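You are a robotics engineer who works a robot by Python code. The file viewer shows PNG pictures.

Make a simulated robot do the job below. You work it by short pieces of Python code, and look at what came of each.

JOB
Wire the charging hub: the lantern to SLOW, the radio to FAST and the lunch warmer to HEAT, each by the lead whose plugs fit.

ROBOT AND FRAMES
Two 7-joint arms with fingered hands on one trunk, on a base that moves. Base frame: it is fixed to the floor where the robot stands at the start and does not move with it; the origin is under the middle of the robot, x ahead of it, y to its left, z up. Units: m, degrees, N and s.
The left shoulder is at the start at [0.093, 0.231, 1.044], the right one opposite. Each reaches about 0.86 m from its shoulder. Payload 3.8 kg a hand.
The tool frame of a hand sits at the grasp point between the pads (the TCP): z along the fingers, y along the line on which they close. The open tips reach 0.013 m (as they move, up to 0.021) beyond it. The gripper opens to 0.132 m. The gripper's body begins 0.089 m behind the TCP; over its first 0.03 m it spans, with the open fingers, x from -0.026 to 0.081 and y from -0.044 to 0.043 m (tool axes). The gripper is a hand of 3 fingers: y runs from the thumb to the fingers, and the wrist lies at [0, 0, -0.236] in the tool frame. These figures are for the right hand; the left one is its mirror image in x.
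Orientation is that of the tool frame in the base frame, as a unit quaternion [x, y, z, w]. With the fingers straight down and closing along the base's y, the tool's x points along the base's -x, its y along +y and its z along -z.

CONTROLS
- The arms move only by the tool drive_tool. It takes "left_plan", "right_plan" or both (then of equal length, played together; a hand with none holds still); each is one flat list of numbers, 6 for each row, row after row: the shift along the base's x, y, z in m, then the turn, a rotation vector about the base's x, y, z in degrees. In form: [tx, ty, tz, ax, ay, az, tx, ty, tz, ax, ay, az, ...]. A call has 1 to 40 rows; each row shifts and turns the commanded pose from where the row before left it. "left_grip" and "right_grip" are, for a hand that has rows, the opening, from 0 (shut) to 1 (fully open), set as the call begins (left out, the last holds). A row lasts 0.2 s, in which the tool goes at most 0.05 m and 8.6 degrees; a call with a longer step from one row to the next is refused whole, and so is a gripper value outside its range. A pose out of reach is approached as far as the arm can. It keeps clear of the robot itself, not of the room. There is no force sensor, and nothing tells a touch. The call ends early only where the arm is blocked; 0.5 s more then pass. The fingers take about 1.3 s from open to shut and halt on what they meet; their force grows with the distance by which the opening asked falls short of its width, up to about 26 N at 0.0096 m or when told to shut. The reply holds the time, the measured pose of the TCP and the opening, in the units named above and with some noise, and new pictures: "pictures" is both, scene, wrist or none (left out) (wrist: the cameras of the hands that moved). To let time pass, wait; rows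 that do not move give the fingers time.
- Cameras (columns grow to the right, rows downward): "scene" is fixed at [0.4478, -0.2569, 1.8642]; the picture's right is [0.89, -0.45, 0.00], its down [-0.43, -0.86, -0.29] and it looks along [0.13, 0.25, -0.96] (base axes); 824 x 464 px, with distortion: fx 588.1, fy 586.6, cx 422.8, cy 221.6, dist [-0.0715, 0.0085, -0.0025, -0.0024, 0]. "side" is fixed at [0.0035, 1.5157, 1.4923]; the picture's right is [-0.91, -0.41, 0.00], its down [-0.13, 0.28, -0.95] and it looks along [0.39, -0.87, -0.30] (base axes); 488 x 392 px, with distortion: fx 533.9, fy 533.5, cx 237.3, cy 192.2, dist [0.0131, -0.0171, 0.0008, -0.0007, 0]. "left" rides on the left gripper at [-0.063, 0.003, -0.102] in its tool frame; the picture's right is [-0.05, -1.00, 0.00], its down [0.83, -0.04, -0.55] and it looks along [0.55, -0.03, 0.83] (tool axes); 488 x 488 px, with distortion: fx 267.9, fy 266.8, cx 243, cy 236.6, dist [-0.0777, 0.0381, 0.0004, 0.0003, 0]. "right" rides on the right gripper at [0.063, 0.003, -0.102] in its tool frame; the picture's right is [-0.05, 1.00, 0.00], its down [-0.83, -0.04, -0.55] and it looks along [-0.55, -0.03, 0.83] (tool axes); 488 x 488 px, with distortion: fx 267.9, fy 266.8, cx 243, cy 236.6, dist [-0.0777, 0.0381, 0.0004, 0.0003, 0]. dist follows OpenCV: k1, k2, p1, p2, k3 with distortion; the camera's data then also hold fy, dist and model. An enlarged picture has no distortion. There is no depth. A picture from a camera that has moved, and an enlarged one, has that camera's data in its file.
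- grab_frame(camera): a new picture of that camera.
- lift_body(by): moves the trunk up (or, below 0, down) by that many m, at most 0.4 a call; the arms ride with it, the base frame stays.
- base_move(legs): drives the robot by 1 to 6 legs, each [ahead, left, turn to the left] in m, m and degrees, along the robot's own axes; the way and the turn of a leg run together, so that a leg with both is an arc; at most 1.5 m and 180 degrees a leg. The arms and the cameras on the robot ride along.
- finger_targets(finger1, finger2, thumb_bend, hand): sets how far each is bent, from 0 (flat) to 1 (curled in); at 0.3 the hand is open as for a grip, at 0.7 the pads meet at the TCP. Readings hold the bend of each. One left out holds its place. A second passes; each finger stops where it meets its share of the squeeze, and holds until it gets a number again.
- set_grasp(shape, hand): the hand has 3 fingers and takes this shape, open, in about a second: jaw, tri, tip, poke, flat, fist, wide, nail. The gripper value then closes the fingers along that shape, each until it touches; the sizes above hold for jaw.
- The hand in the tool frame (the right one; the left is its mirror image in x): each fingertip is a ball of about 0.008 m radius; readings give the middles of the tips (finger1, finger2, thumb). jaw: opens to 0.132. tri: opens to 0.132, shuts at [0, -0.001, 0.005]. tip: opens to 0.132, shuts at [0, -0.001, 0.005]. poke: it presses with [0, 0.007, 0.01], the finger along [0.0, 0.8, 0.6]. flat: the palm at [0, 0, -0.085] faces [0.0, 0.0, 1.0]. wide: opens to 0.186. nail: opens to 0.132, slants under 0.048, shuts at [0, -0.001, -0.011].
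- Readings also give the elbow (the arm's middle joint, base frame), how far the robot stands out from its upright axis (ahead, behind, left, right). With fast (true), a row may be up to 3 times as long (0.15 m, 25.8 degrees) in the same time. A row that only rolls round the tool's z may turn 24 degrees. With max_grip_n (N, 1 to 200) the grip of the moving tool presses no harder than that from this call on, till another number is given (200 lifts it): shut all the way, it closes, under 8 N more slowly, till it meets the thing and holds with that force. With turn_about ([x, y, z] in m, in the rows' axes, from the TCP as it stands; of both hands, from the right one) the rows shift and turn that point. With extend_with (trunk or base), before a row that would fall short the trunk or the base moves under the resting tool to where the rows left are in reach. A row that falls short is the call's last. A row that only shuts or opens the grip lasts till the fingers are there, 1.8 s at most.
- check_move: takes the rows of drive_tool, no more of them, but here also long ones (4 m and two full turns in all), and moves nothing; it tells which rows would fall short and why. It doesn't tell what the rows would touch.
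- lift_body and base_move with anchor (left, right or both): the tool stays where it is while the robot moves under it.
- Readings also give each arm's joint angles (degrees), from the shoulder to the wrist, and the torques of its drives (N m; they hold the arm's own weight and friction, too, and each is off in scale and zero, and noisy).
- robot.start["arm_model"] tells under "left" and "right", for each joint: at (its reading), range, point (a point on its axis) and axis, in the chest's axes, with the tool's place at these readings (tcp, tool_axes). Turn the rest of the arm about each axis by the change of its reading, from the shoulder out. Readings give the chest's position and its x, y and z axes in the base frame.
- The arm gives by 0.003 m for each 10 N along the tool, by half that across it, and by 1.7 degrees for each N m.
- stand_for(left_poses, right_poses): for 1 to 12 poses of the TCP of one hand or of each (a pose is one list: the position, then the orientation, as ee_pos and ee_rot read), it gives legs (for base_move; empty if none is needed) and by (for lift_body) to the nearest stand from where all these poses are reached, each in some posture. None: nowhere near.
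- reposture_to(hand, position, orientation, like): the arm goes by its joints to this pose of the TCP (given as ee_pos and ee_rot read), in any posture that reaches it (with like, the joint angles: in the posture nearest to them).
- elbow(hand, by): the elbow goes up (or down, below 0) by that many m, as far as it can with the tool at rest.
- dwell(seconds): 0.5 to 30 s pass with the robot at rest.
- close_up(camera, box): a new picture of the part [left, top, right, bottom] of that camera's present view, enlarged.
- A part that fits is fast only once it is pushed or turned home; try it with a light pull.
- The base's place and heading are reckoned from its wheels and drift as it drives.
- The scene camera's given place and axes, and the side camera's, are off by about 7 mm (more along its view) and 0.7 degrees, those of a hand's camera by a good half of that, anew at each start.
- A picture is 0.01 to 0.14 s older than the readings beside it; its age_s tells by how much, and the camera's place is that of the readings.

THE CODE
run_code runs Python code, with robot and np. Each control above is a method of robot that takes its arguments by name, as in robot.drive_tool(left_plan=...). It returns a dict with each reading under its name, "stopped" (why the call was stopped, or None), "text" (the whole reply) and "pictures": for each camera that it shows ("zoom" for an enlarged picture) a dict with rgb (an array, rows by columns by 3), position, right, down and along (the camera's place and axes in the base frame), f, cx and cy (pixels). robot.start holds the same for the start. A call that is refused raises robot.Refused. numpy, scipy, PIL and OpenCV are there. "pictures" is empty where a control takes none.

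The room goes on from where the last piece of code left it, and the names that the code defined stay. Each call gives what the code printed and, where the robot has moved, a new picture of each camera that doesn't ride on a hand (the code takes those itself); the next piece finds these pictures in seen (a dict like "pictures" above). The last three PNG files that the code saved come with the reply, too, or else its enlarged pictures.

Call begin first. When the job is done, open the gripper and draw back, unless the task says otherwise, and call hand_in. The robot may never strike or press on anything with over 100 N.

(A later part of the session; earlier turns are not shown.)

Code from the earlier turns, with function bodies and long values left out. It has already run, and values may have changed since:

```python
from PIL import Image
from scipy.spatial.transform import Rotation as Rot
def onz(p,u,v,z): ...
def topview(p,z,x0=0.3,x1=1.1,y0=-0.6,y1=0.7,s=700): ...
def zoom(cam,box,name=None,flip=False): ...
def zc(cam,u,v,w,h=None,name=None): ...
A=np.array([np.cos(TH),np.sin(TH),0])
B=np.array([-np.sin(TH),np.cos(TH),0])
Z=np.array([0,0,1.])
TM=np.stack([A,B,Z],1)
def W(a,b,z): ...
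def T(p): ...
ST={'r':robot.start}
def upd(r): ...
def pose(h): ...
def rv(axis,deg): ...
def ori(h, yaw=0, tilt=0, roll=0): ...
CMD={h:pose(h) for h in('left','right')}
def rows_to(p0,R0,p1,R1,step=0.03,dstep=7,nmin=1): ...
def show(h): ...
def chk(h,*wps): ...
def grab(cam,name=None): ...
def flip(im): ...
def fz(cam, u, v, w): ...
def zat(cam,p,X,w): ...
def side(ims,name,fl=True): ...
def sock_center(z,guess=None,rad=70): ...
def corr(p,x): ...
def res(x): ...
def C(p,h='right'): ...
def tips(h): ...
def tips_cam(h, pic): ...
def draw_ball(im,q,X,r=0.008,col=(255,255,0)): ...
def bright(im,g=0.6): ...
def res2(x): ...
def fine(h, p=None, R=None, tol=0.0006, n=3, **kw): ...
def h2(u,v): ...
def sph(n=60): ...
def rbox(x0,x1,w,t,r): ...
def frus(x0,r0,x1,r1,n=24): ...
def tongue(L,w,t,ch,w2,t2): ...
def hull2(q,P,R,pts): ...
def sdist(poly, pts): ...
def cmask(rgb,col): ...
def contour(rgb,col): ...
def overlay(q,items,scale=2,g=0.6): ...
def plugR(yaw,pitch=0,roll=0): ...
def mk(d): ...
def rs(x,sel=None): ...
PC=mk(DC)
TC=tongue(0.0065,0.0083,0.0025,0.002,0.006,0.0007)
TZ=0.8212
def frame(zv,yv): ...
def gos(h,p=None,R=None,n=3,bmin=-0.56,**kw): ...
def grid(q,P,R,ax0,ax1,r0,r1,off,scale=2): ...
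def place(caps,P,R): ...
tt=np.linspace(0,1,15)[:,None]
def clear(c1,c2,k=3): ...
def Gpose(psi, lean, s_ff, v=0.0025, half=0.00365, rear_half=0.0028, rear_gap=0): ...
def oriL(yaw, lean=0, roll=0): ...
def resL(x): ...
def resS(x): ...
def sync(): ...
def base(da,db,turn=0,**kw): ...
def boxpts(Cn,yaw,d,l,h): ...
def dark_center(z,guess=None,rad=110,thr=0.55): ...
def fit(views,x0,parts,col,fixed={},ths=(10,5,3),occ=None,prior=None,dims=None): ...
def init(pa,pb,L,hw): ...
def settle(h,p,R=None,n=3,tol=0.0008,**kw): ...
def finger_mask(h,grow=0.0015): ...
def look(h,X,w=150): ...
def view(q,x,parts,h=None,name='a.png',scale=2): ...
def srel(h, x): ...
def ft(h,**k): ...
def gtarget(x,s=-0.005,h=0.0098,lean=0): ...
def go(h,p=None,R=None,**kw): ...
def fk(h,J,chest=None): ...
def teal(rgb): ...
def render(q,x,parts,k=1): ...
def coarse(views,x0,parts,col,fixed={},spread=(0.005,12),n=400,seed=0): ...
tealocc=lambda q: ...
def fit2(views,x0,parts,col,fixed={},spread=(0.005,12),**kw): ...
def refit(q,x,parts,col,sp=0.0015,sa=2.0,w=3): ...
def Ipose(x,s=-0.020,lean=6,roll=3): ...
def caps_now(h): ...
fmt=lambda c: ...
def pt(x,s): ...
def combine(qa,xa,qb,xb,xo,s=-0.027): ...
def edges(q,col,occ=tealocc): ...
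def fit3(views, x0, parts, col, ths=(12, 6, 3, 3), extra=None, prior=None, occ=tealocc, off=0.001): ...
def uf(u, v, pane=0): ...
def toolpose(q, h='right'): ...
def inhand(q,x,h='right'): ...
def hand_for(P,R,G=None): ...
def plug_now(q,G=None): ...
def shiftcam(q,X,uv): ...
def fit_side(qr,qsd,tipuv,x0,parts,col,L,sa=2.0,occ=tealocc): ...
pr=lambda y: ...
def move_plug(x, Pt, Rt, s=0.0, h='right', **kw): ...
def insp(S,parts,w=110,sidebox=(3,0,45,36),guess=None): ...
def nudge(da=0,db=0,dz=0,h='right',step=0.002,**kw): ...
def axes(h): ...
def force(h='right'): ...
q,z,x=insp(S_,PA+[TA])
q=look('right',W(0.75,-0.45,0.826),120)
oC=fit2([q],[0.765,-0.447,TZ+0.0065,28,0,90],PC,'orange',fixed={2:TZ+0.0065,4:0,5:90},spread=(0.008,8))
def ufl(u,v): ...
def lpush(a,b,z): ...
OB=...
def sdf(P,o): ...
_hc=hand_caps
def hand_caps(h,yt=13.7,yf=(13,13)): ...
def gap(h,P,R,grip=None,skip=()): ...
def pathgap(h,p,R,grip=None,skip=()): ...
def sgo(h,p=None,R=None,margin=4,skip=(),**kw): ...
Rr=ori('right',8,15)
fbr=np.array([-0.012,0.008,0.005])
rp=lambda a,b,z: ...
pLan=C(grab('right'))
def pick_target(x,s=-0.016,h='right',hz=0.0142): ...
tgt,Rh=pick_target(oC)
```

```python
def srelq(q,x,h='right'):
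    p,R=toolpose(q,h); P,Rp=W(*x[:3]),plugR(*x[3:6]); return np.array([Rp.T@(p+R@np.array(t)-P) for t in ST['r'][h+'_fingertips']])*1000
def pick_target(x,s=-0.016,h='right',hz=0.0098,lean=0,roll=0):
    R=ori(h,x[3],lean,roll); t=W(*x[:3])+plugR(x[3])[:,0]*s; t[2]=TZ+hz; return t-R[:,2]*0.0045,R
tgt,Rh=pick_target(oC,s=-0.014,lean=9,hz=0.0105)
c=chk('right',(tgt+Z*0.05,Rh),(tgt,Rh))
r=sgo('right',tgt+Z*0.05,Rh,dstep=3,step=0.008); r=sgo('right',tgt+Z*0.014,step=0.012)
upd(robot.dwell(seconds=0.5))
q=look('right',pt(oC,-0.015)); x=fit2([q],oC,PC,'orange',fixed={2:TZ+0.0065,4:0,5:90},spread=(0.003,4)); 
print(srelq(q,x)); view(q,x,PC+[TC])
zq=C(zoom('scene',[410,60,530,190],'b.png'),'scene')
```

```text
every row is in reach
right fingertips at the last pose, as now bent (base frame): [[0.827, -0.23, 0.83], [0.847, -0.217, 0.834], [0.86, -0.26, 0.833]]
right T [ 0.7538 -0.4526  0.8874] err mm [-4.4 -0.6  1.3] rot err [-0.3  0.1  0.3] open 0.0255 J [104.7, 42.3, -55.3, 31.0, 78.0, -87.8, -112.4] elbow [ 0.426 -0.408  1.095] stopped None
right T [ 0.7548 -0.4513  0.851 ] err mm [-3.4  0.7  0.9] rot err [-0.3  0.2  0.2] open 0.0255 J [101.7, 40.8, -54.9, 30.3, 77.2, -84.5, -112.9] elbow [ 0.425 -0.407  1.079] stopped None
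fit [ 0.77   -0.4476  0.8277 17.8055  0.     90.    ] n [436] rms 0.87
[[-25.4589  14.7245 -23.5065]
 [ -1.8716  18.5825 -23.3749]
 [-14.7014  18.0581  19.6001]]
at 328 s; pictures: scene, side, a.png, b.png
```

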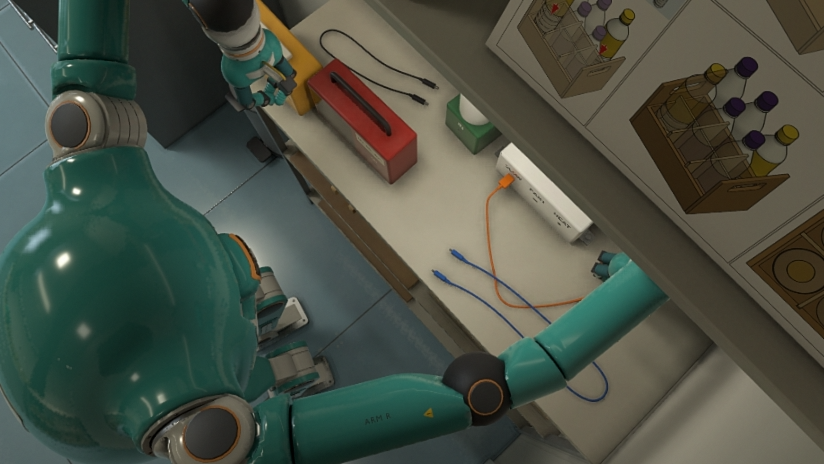

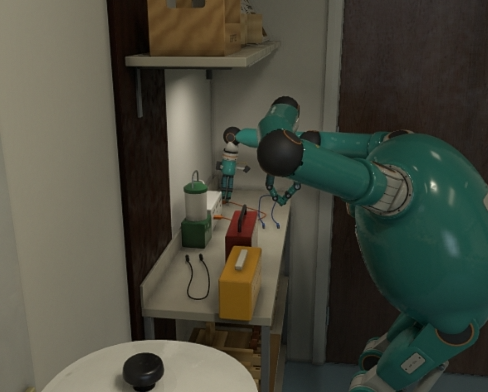

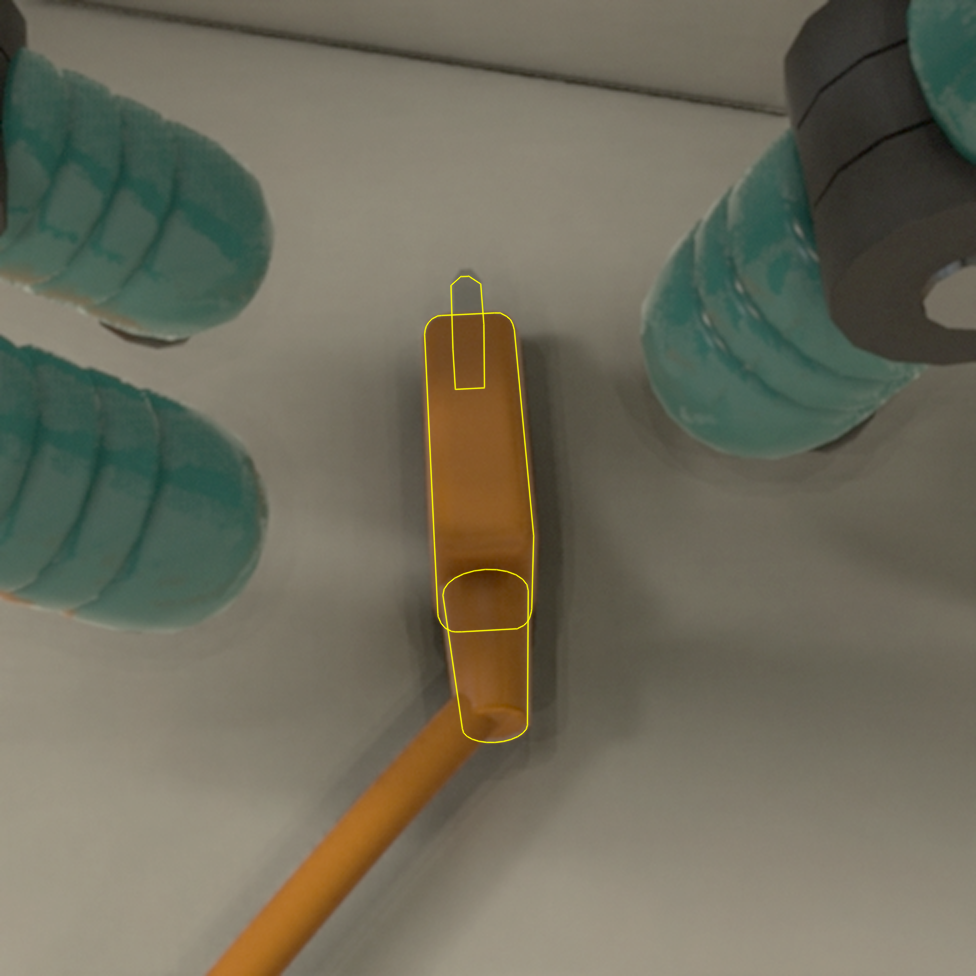

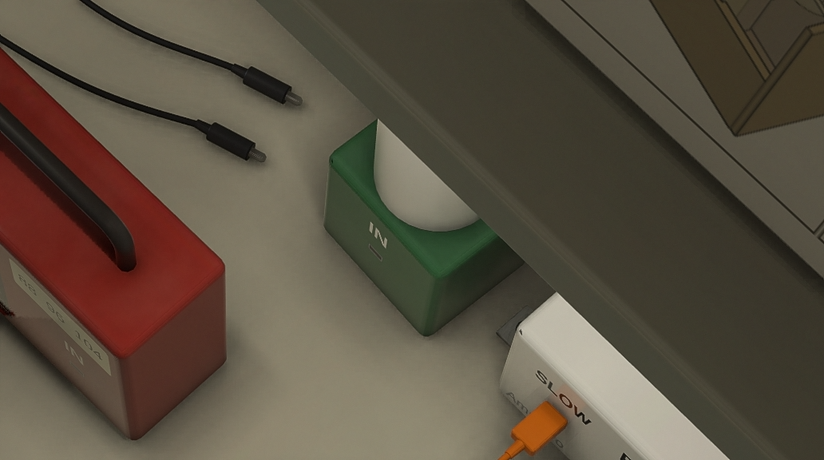

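```python
Rp=plugR(*x[3:6])
r=go('right',CMD['right'][0]+Rp@np.array([-0.0015,-0.0135,0.0022]),step=0.004)
r=go('right',grip=0.0,max_grip_n=12,quiet=True); upd(robot.dwell(seconds=0.5)); print(ST['r']['right_fingertips'])
q1=look('right',pose('right')[0]); zp=CMD['right'][0][2]
r=go('right',CMD['right'][0]+Z*0.03-A*0.01,step=0.008)
q2=look('right',pose('right')[0])
Image.fromarray(np.hstack([view(q1,None,None,name=None),view(q2,None,None,name=None)])).save('a.png')
```

```text
right T [ 0.7559 -0.4554  0.8374] err mm [-1.5 -0.7  0.8] rot err [-0.3  0.1  0.2] open 0.0255 J [101.2, 39.6, -54.8, 27.2, 76.9, -83.1, -114.9] elbow [ 0.43  -0.401  1.073] stopped None
[[0.0123, 0.0117, 0.0052], [-0.0118, 0.0117, 0.005], [0.0001, -0.0076, 0.0043]]
right T [ 0.7456 -0.4565  0.8687] err mm [-1.8 -1.9  2.1] rot err [-0.4  0.   0.2] open 0.0032 J [100.9, 44.6, -53.7, 37.1, 77.1, -87.1, -110.1] elbow [ 0.415 -0.425  1.082] stopped None
at 332 s; pictures: scene, side, a.png
```

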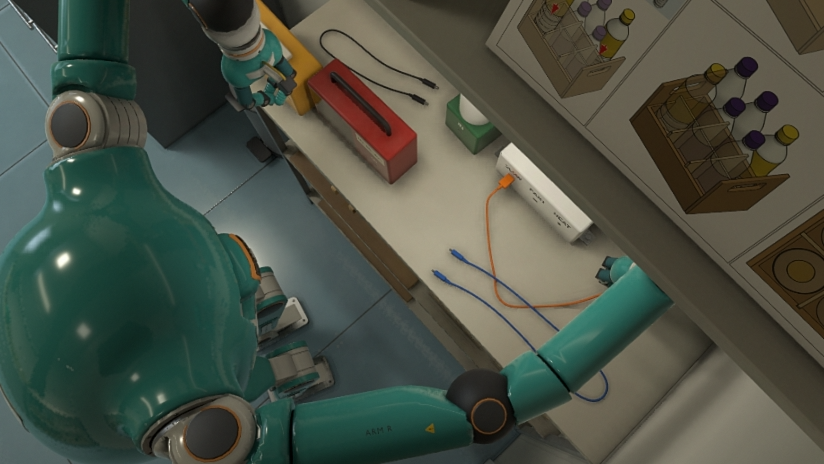

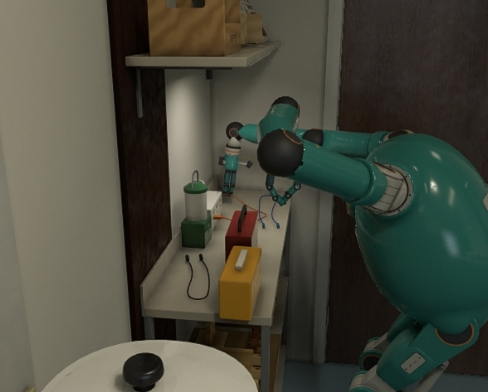

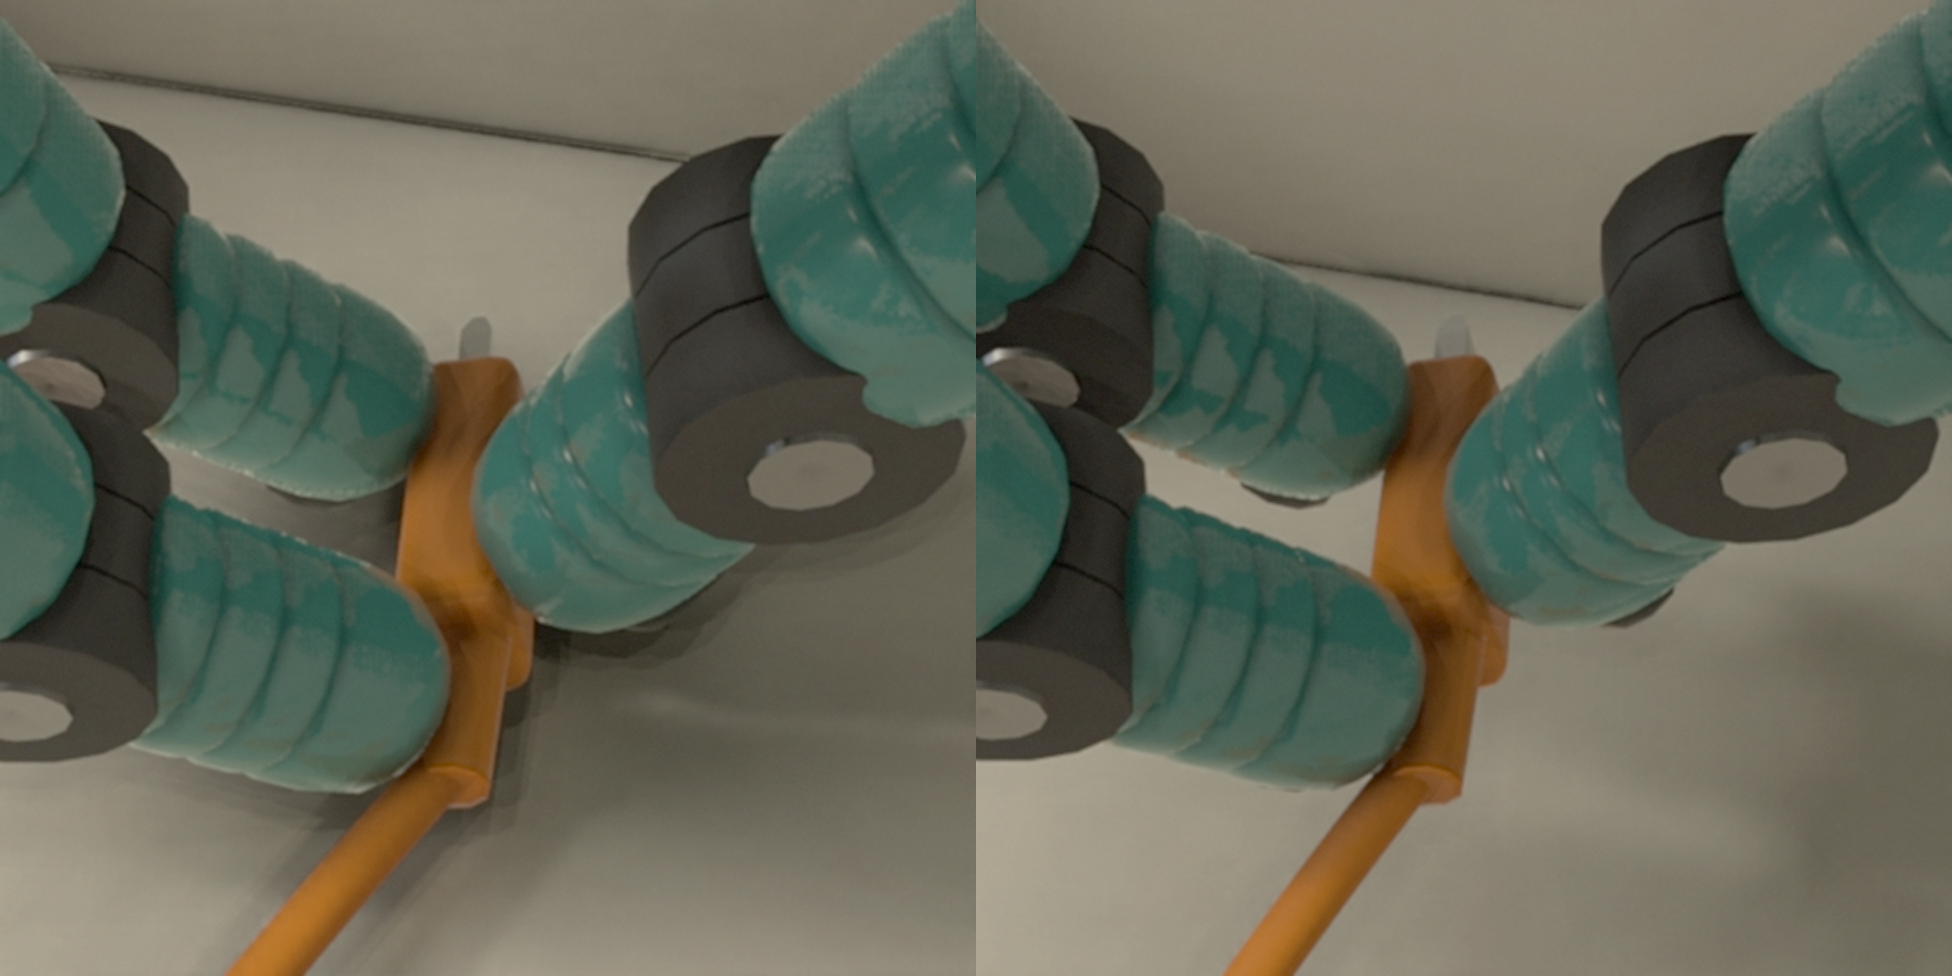

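```python
r=sgo('right',W(0.68,-0.39,0.875),ori('right',50,9),step=0.015,dstep=5,quiet=True)
r=sgo('right',W(0.66,-0.28,0.875),ori('right',90,9),step=0.015,dstep=5,quiet=True)
r=sgo('right',W(0.645,-0.15,0.86),ori('right',100,9),step=0.015,dstep=5)
r=go('right',W(0.645,-0.155,zp+0.0005),step=0.005)
r=go('right',grip=0.2,nmin=3,quiet=True)
r=go('right',CMD['right'][0]+Z*0.03,step=0.012); upd(robot.dwell(seconds=0.5))
q=look('right',W(0.645,-0.15,TZ+0.0065),150)
oC=fit2([q],[0.645,-0.142,TZ+0.0065,95,0,90],PC,'orange',fixed={2:TZ+0.0065,4:0},spread=(0.006,15))
view(q,oC,PC+[TC])
r=sgo('right',W(0.62,-0.25,0.95),quiet=True)
r=sgo('right',W(0.56,-0.36,0.96),ori('right',95,0))
zoom('scene',[400,130,660,420],'b.png');
```

```text
right T [ 0.6415 -0.1516  0.861 ] err mm [-3.5 -1.6  1. ] rot err [-0. -0. -0.] open 0.0031 J [98.3, 36.4, -57.3, 82.3, 84.8, -94.6, -140.2] elbow [ 0.434 -0.39   1.047] stopped None
right T [ 0.6426 -0.1579  0.838 ] err mm [-2.4 -2.9  0.9] rot err [ 0.   0.1 -0. ] open 0.003 J [96.2, 36.4, -58.0, 81.7, 83.3, -92.8, -141.6] elbow [ 0.428 -0.39   1.037] stopped None
right T [ 0.6434 -0.158   0.868 ] err mm [-1.6 -3.   0.9] rot err [ 0.1 -0.1 -0. ] open 0.0276 J [98.8, 37.2, -57.5, 81.8, 85.8, -94.6, -141.0] elbow [ 0.432 -0.391  1.054] stopped None
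fit [ 0.6403 -0.1373  0.8277 92.7923  0.     53.3335] n [443] rms 0.82
right T [ 0.5578 -0.3625  0.9615] err mm [-2.2 -2.5  1.5] rot err [ 0.  -0.2  0. ] open 0.0276 J [99.1, 71.0, -53.4, 101.4, 96.1, -103.4, -145.7] elbow [ 0.317 -0.522  1.125] stopped None
at 346 s; pictures: scene, side, a.png, b.png
```

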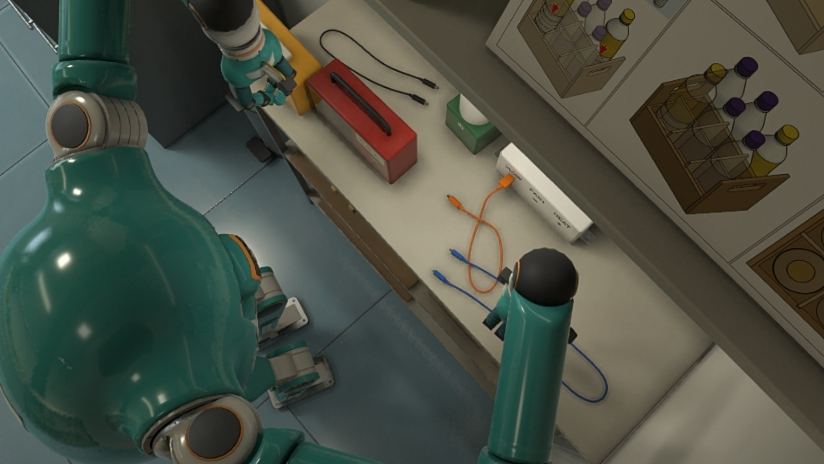

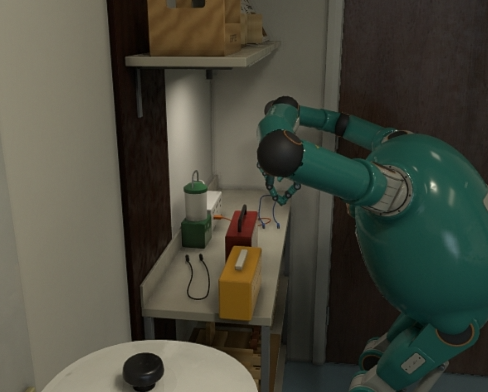

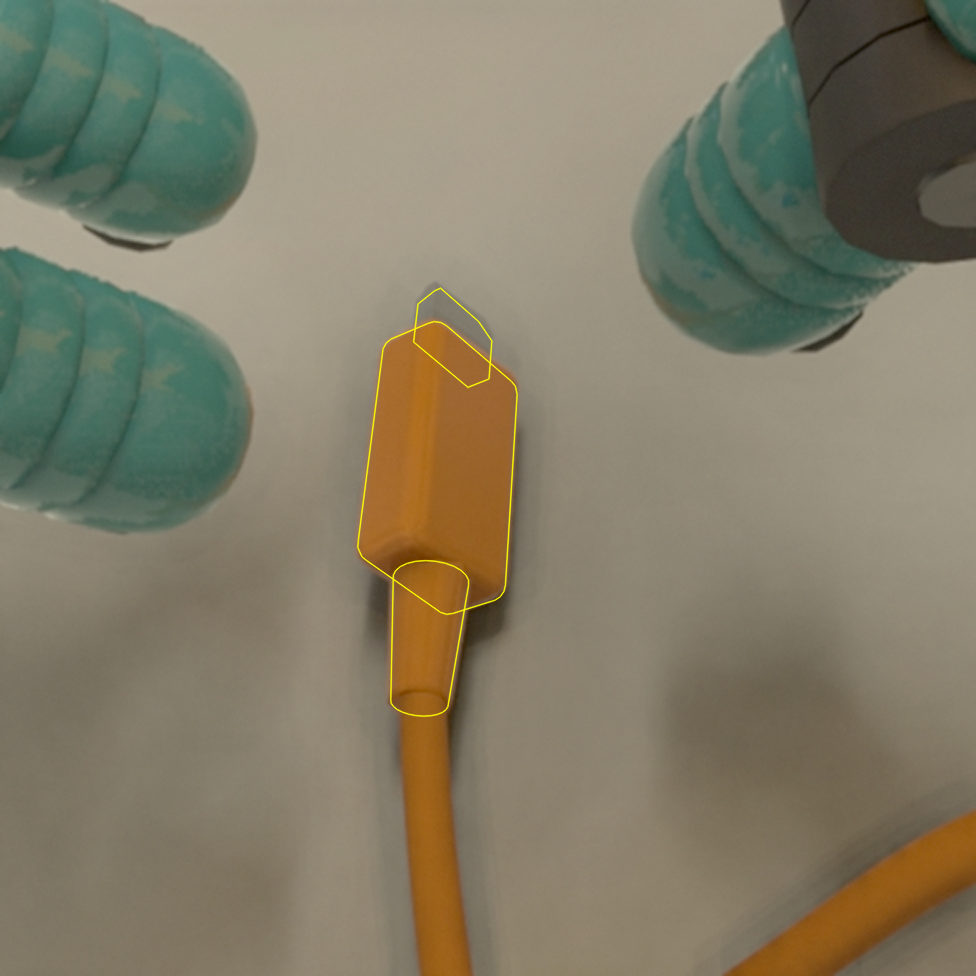

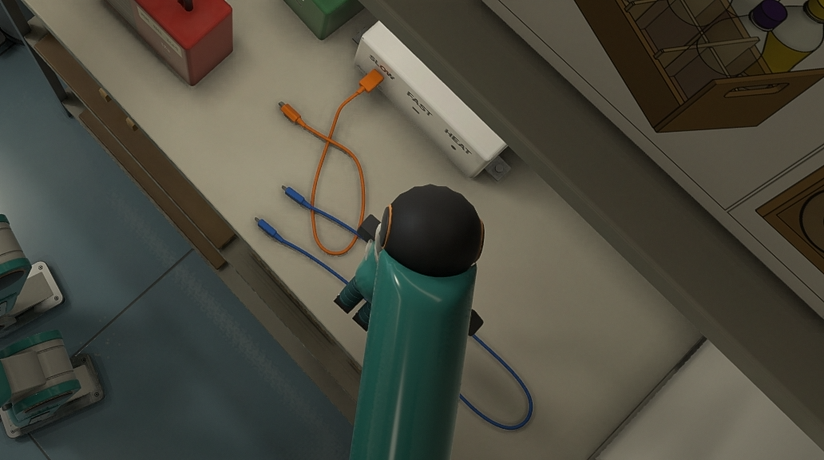

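```python
PSI=37
xg=oC.copy(); xg[:3]=T(W(*oC[:3])-plugR(oC[3])[:,1]*0.0005)
tgt,Rg=gtarget(xg,s=-0.0045,h=0.0092)
r=sgo('left',W(0.56,0.0,1.03),oriL(85),grip=0.3,quiet=True)
r=sgo('left',W(0.62,-0.15,1.02),Rg,quiet=True)
ft('left',finger1=0.52,finger2=0.61,thumb_bend=0.61)
r=sgo('left',tgt+Z*0.05,Rg,quiet=True)
r=sgo('left',tgt+Z*0.014,step=0.01); upd(robot.dwell(seconds=0.5))
q=look('left',pt(oC,-0.01))
x=fit2([q],oC,PC,'orange',fixed={2:TZ+0.007,4:0},spread=(0.002,5))
print(srelq(q,x,'left')); view(q,x,PC+[TC]);
```

```text
left tips [[-0.0126, 0.0368, 0.0052], [0.0118, 0.0231, 0.0052], [0.0002, -0.0248, 0.0042]] bend [0.52, 0.61, 0.61] 0.0473
left T [ 0.6351 -0.1471  0.8486] err mm [-2.9 -0.1 -0.3] rot err [0.1 0.1 0.1] open 0.0473 J [116.7, 34.9, -85.7, 81.4, -82.6, 80.8, -128.3] elbow [0.587 0.146 1.132] stopped None
fit [ 0.6394 -0.1386  0.8282 93.0597  0.     48.8436] n [424] rms 0.63
[[-39.9299   0.0341  23.318 ]
 [-12.2136  -2.4878  26.2331]
 [  7.5302  28.0215  -7.0736]]
at 353 s; pictures: scene, side, a.png
```

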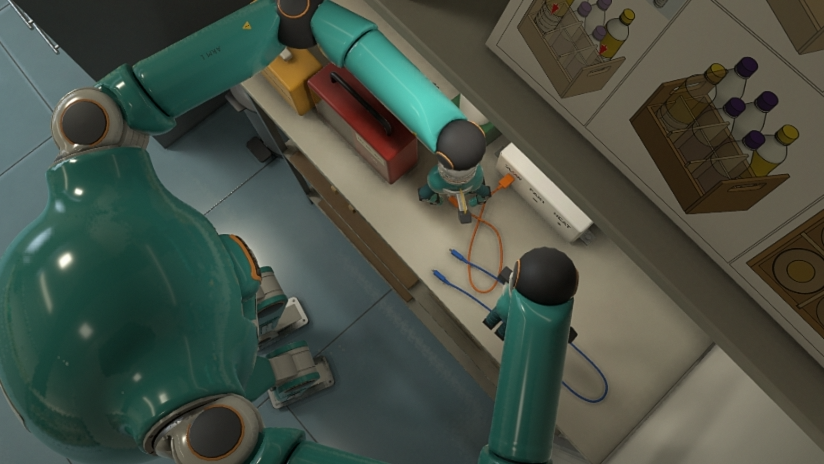

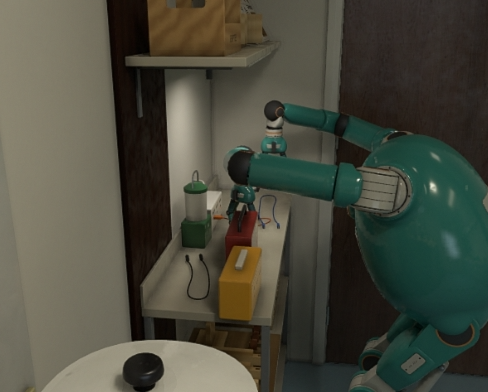

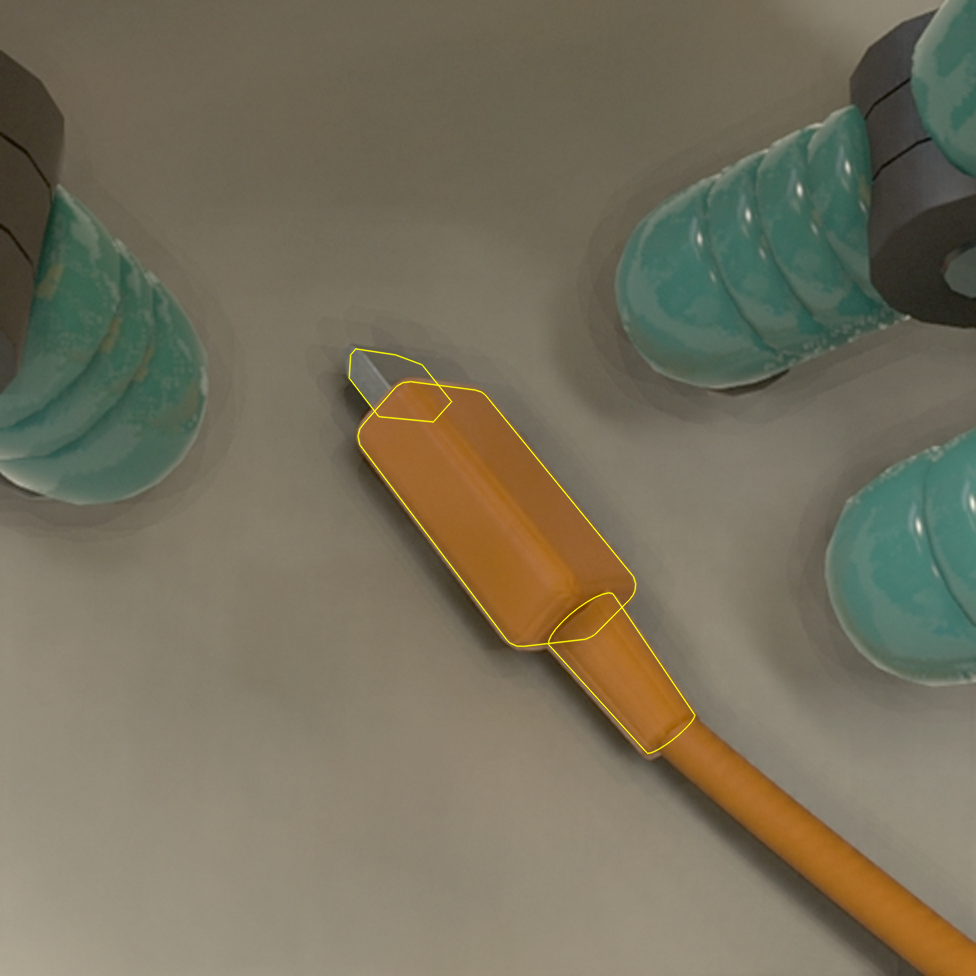

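```python
def relmove(h,q,P,R=None,**kw):
    p,Rm=toolpose(q,h); Rn=None if R is None else R@Rm.T@CMD[h][1]
    return go(h,CMD[h][0]+(np.array(P)-p),Rn,**kw)
xg=x.copy(); xg[:3]=T(W(*x[:3])-plugR(x[3])[:,1]*0.0005)
tgt,Rg=gtarget(xg,s=-0.005,h=0.0092)
r=relmove('left',q,tgt,step=0.004,max_grip_n=10)
ft('left',finger2=0.73,thumb_bend=0.72); upd(robot.dwell(seconds=0.5))
q1=look('left',pose('left')[0],150)
r=go('left',CMD['left'][0]+Z*0.02,step=0.007); print(r['left_fingertips']); upd(robot.dwell(seconds=0.5))
q2=look('left',pose('left')[0],150)
Image.fromarray(np.hstack([view(q1,None,None,name=None),view(q2,None,None,name=None)])).save('a.png')
```

```text
left T [ 0.6371 -0.1501  0.8363] err mm [-2.3 -0.9  1.3] rot err [0.1 0.1 0.1] open 0.0473 J [115.6, 33.8, -86.3, 80.0, -83.5, 79.8, -128.7] elbow [0.587 0.14  1.12 ] stopped None
left tips [[-0.0126, 0.0368, 0.0052], [0.0115, 0.0112, 0.0037], [0.0004, -0.0073, 0.0033]] bend [0.52, 0.69, 0.71] 0.0308
left T [ 0.6391 -0.1499  0.8563] err mm [-0.2 -0.7  1.3] rot err [ 0.   0.2 -0. ] open 0.0284 J [117.2, 34.3, -85.2, 79.9, -82.3, 81.6, -129.0] elbow [0.582 0.14  1.135] stopped None
[[-0.012, 0.0353, 0.0059], [0.0117, 0.012, 0.0055], [0.0002, -0.0052, 0.0033]]
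at 357 s; pictures: scene, side, a.png
```

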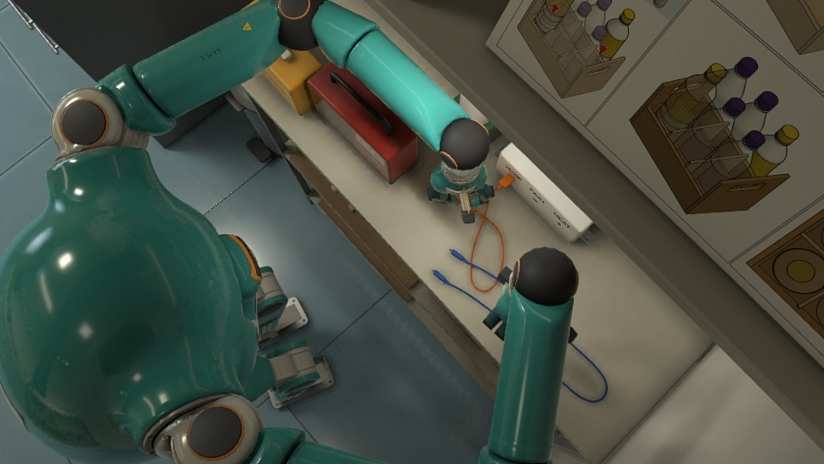

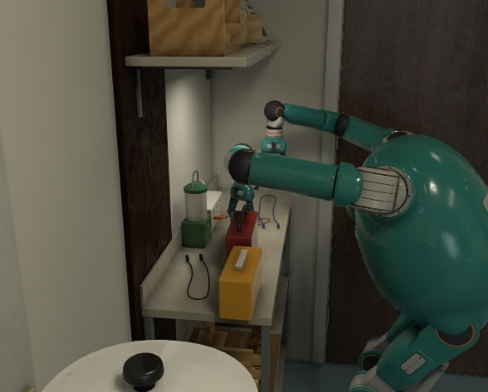

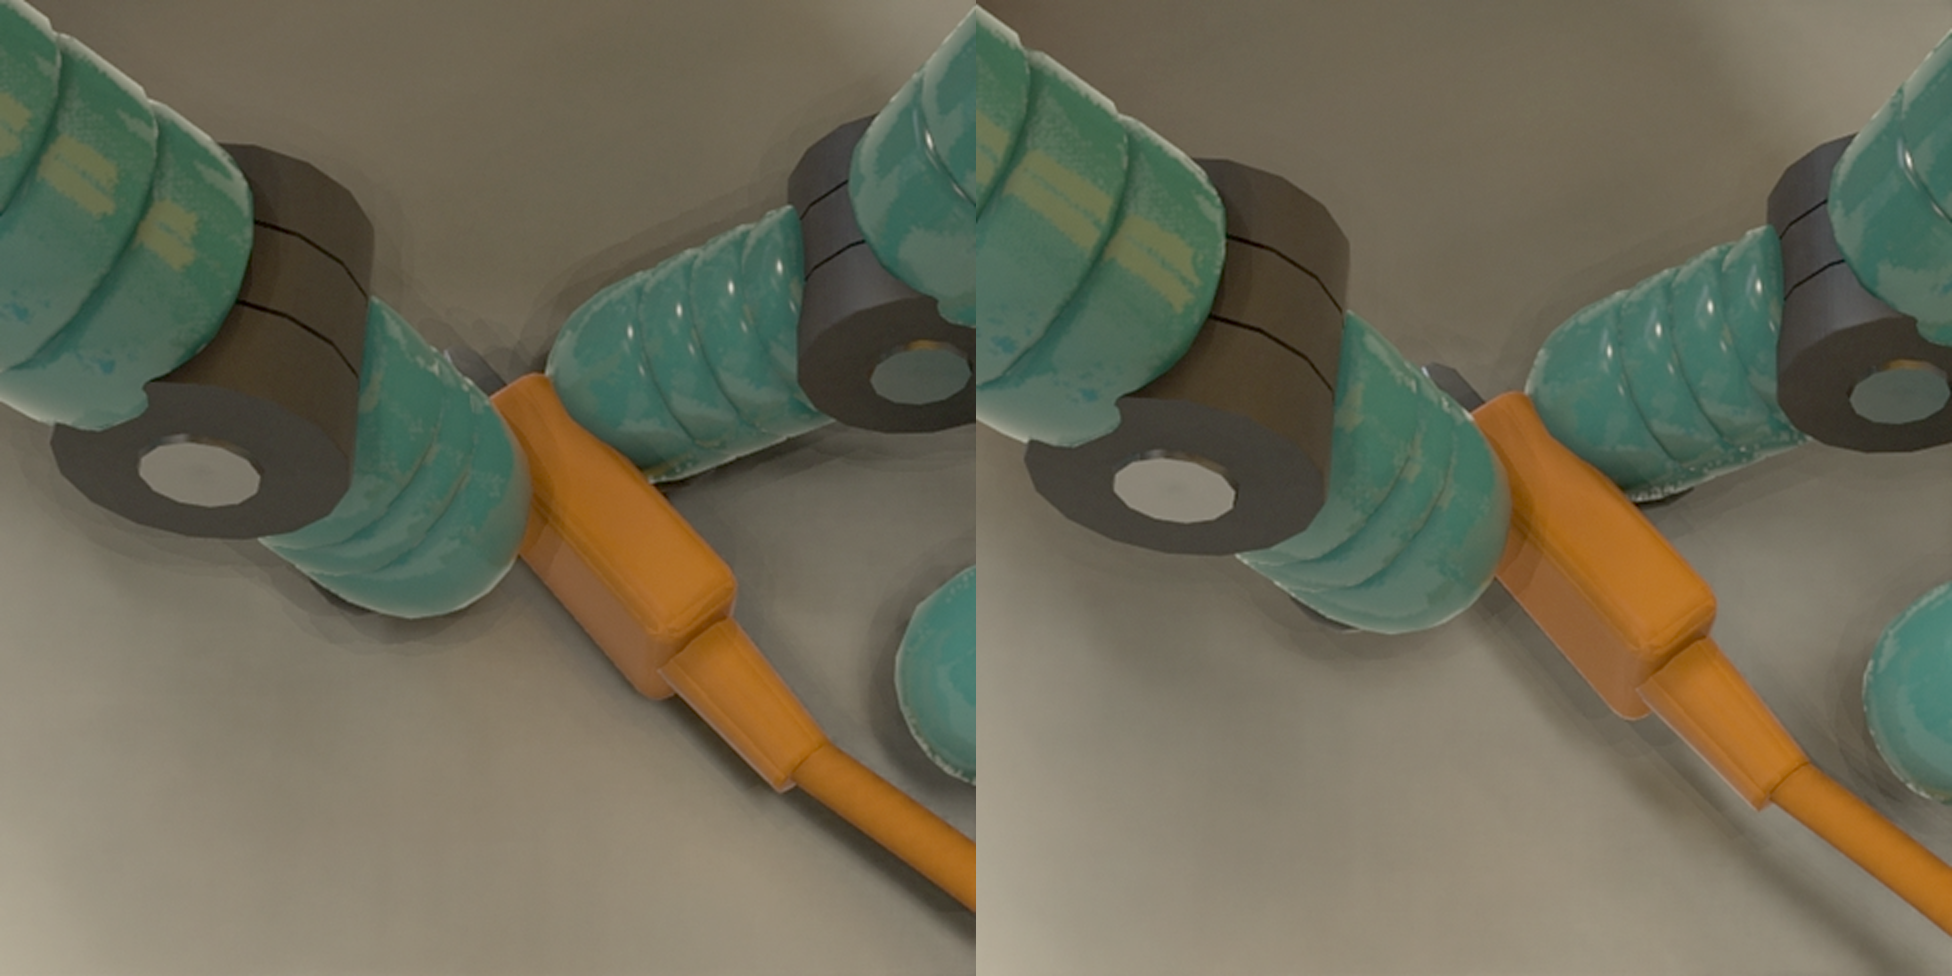

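```python
def to_handover(HPo=W(0.635,-0.16,0.935),hd=100):
    r=sgo('left',HPo,oriL(hd-PSI),step=0.012,dstep=4,quiet=True)
    RI=rv(Z,hd-90+8)@frame(A,-Z); d=HPo-W(0.635,-0.16,0.935)
    wps=[(W(0.575,-0.31,0.955)+d,rv(B,62)@RI),(W(0.578,-0.27,0.945)+d,rv(B,40)@RI),(W(0.588,-0.24,0.935)+d,rv(B,20)@RI),(W(0.585,-0.215,0.93)+d,RI)]
    c=chk('right',*wps)
    assert 'every row' in c['text']
    for p,R in wps: r=sgo('right',p,R,dstep=6,grip=0.23,quiet=True)
    show('right'); upd(robot.dwell(seconds=0.5))
    return look('left',pose('left')[0]-plugR(hd)[:,0]*0.008,140),look('right',pose('left')[0]-plugR(hd)[:,0]*0.008,110)
ql,qr=to_handover()
def guessG(hd=100):
    t=tips('left'); return [*T((t[1]+t[2])/2+plugR(hd)[:,0]*0.005-Z*0.003),hd,0,96]
x=coarse([ql,qr],guessG(),PC,'orange',spread=(0.003,6)); x,vv=fit3([qr,ql],x,PC,'orange',off=0.0015); print(srelq(vv[1],x,'left'))
Image.fromarray(np.hstack([view(vv[1],x,PC+[TC],name=None),view(qr,x,PC+[TC],name=None)])).save('a.png')
```

```text
every row is in reach
right fingertips at the last pose, as now bent (base frame): [[0.63, -0.066, 0.91], [0.617, -0.046, 0.91], [0.622, -0.056, 0.953]]
right T [ 0.5834 -0.2181  0.9319] err mm [-1.6 -3.1  1.9] rot err [-0.2 -0.2 -0. ] open 0.0314 J [33.8, 55.7, -33.9, 137.6, -23.5, -35.0, -110.7] elbow [ 0.154 -0.509  0.89 ] stopped None
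fit [  0.6362  -0.1551   0.9286 102.4605   2.472   91.2602] n [326, 317] rms 0.78 aux [-0.6 -0.3 -1.1  0.7  0.2] sd [0.97 0.98 0.14 0.31 0.31 0.97]
[[-39.0782   3.31    15.3091]
 [ -4.8256   1.3697  11.5419]
 [ -2.6313   3.0102  -9.0839]]
at 365 s; pictures: scene, side, a.png
```

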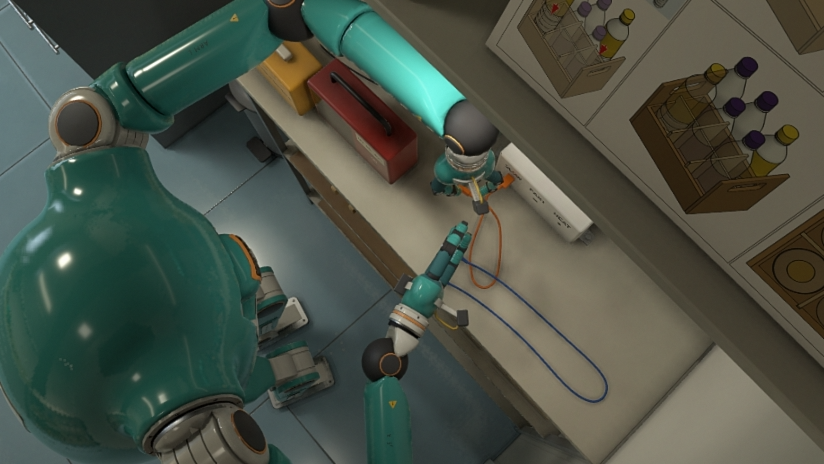

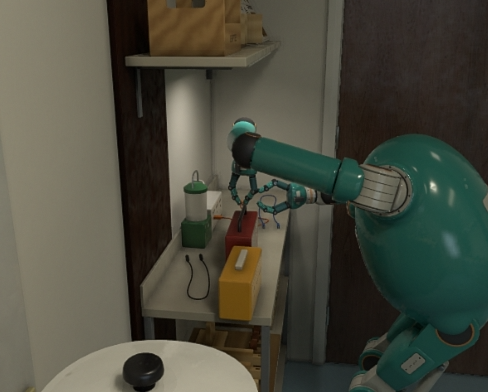

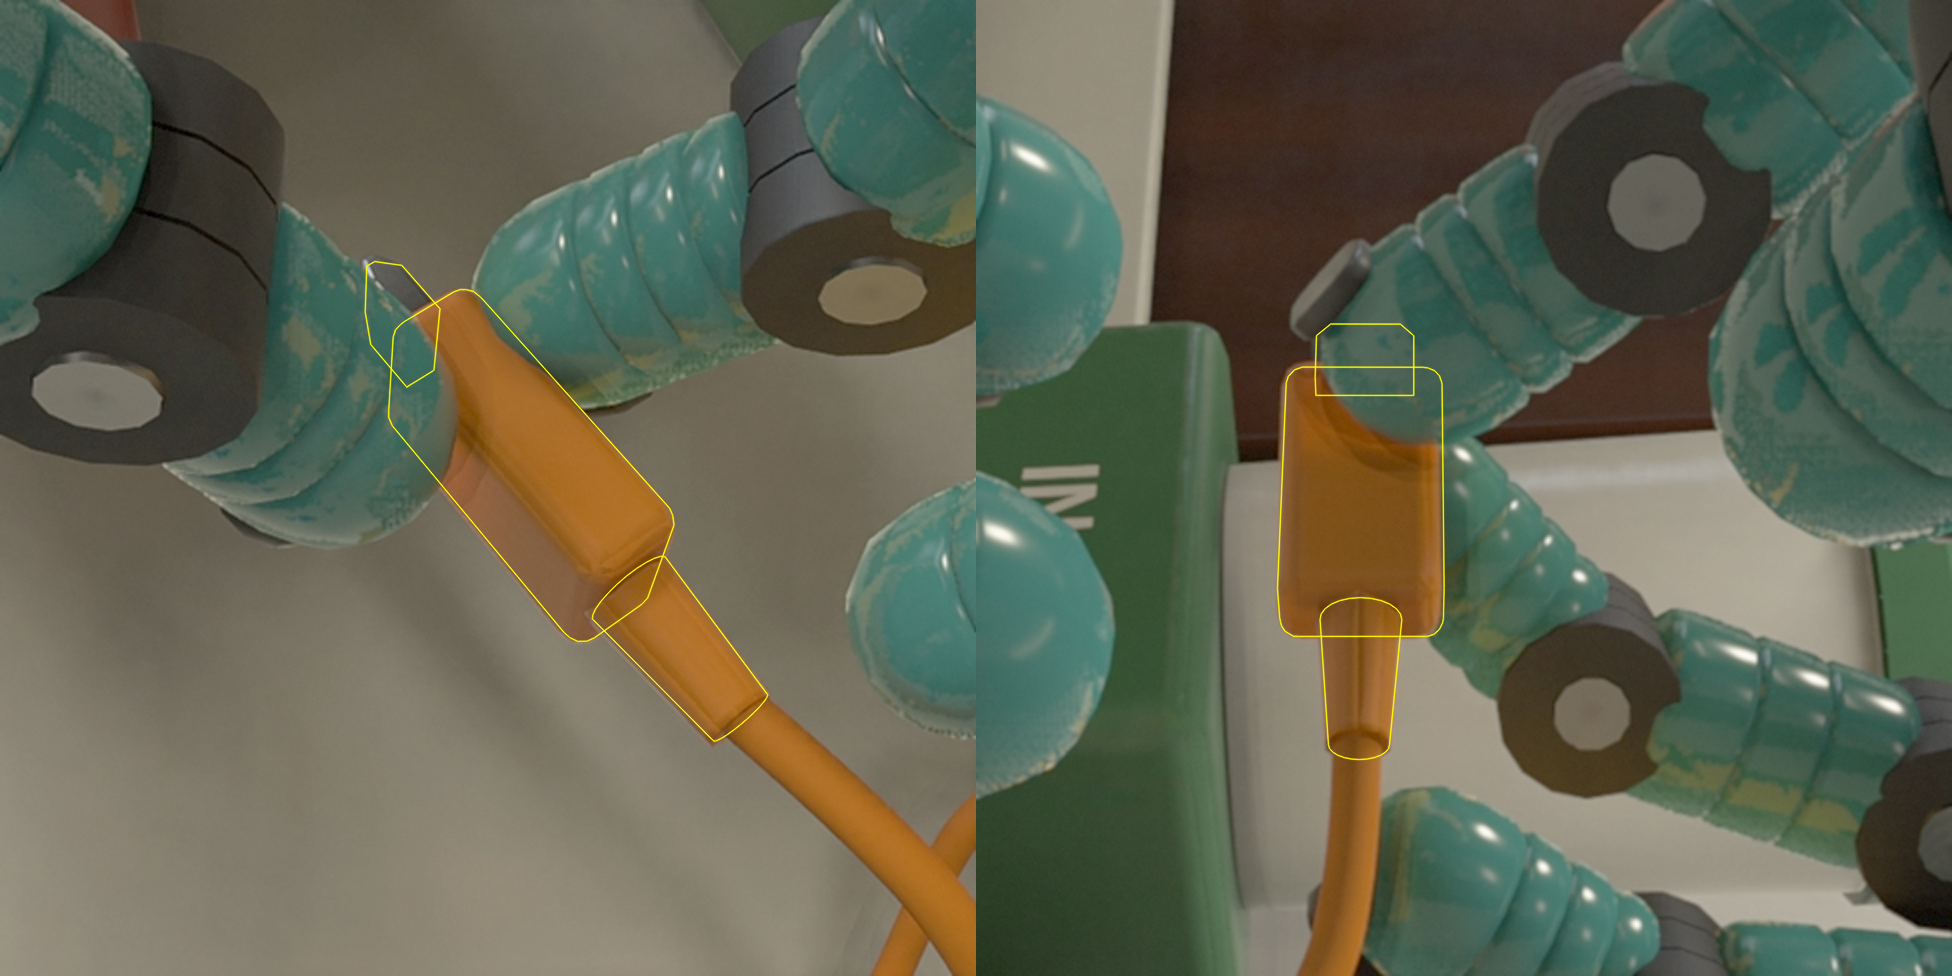

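```python
def Ipose(x,s=-0.020,lean=6,roll=4,dz=0.0):
    P,R=W(*x[:3]),plugR(*x[3:6])
    Ri=R@np.diag([-1,-1,1.])@rv([0,1,0],-lean)@rv([1,0,0],-roll)
    return P+R[:,0]*s+R[:,2]*dz-Ri@np.array([0,-0.0005,0.0042]),Ri
def tipsrel(x,P,R,ts=([0.012,0.009,0.005],[-0.012,0.012,0.005],[0,-0.012,0.003])):
    return np.array([plugR(*x[3:6]).T@(P+R@np.array(t)-W(*x[:3]))*1000 for t in ts])
Pi,Ri=Ipose(x,s=-0.0195,lean=12,dz=0.0003); Rp=plugR(*x[3:6]); print(tipsrel(x,Pi,Ri))
Gt=(Ri.T@(W(*x[:3])-Pi),Ri.T@Rp)
print(gap('right',*hand_for(W(0.732,-0.066,0.8615),plugR(0,0,180),Gt),0.06)[:5]); print(gap('right',*hand_for(W(0.715,-0.066,0.8615),plugR(0,0,180),Gt),0.06)[:5])
cg=caps_now('left')
for dz,ds in [(0.03,0.008),(0.012,0.006),(0,0.003),(0,0)]:
    print(dz,ds,fmt(clear(cg,place(hand_caps('right',22,(21,21)),Pi-Ri[:,2]*dz-Rp[:,0]*ds,Ri),2)))
print(fmt(clear(cg,place(hand_caps('right',12.5,(9,12)),Pi,Ri),3)))
```

```text
[[-31.2096  -9.5327   2.9273]
 [ -7.7776 -12.5254  -2.2672]
 [-19.5821  11.5557  -0.0862]]
[(-1.0, 'lcap', 'back'), (0.1, 'lant', 'f20'), (0.9, 'lglass', 'back'), (17.7, 'radio', 'cam'), (29.4, 'table', 'f10')]
[(15.4, 'lcap', 'back'), (16.2, 'radio', 'f12'), (17.1, 'lant', 'f20'), (17.7, 'lglass', 'back'), (29.4, 'table', 'f10')]
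0.03 0.008 [(20.2, 'th0', 'f20'), (20.3, 'th0', 'th0')]
0.012 0.006 [(10.4, 'th0', 'f20'), (11.9, 'th0', 'th0')]
0 0.003 [(5.2, 'f20', 'th0'), (6.5, 'f21', 'th0')]
0 0 [(3.8, 'f20', 'th0'), (5.8, 'f21', 'th0')]
[(-0.1, 'th0', 'f20'), (1.7, 'f20', 'th0'), (2.4, 'th0', 'th0')]
at 365 s; pictures: none, as the robot has not moved
```

```python
def approachI(qr,x,parts,col,**kw):
    Pi,Ri=Ipose(x,**kw); Rp=plugR(*x[3:6]); p,Rm=toolpose(qr); off=CMD['right'][0]-p
    Ric=Ri@Rm.T@CMD['right'][1]
    go('right',Pi+off-Ri[:,2]*0.035-Rp[:,0]*0.008,Ric,step=0.012,dstep=4,quiet=True)
    go('right',Pi+off-Ri[:,2]*0.012-Rp[:,0]*0.006,step=0.006,quiet=True)
    go('right',Pi+off-Rp[:,0]*0.002,step=0.004); upd(robot.dwell(seconds=0.5))
    return look('left',pt(x,-0.015),140),look('right',pt(x,-0.015),130)
xh=x.copy()
ql2,qr2=approachI(qr,xh,PC,'orange',s=-0.0195,lean=12,dz=0.0003)
def refit2(qr2,ql2,ql,xh,parts,col):
    x0_=xh.copy(); pr=lambda y:(y[3:6]-x0_[3:6])/0.7
    x=coarse([qr2],xh,parts,col,fixed={3:xh[3],4:xh[4],5:xh[5]},spread=(0.001,0))
    x,vv=fit3([qr2,ql],x,parts,col,prior=pr,off=0.0012); return x,vv
x,vv=refit2(qr2,ql2,ql,xh,PC,'orange'); print(srelq(qr2,x))
im1=bright(ql2['rgb']); p_,R_=toolpose(qr2); qq=dict(ql2,position=ql2['position']+vv[1]['position']-ql['position'])
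for t in ST['r']['right_fingertips']: draw_ball(im1,qq,p_+R_@np.array(t),col=(255,0,255))
Image.fromarray(np.hstack([view(dict(qq,rgb=(255*(im1/255.)**(1/0.6)).astype('uint8')),x,PC+[TC],name=None),view(qr2,x,PC+[TC],name=None)])).save('a.png')
```

```text
right T [ 0.6378 -0.178   0.927 ] err mm [-1.3 -1.9  0.1] rot err [-0.2 -0.1 -0.3] open 0.0314 J [51.0, 55.1, -42.8, 128.7, -9.2, -34.1, -112.0] elbow [ 0.234 -0.505  0.913] stopped None
fit [  0.6373  -0.1538   0.9277 102.331    2.1638  91.1268] n [383, 315] rms 0.93 aux [-0.   0.8 -1.1  1.  -0.1] sd [0.59 0.86 0.1  0.28 0.21 0.55]
[[-33.9418 -23.4298   0.7157]
 [-11.6146 -23.5758  -4.3965]
 [-21.9488  23.4129   0.1996]]
at 369 s; pictures: scene, side, a.png
```

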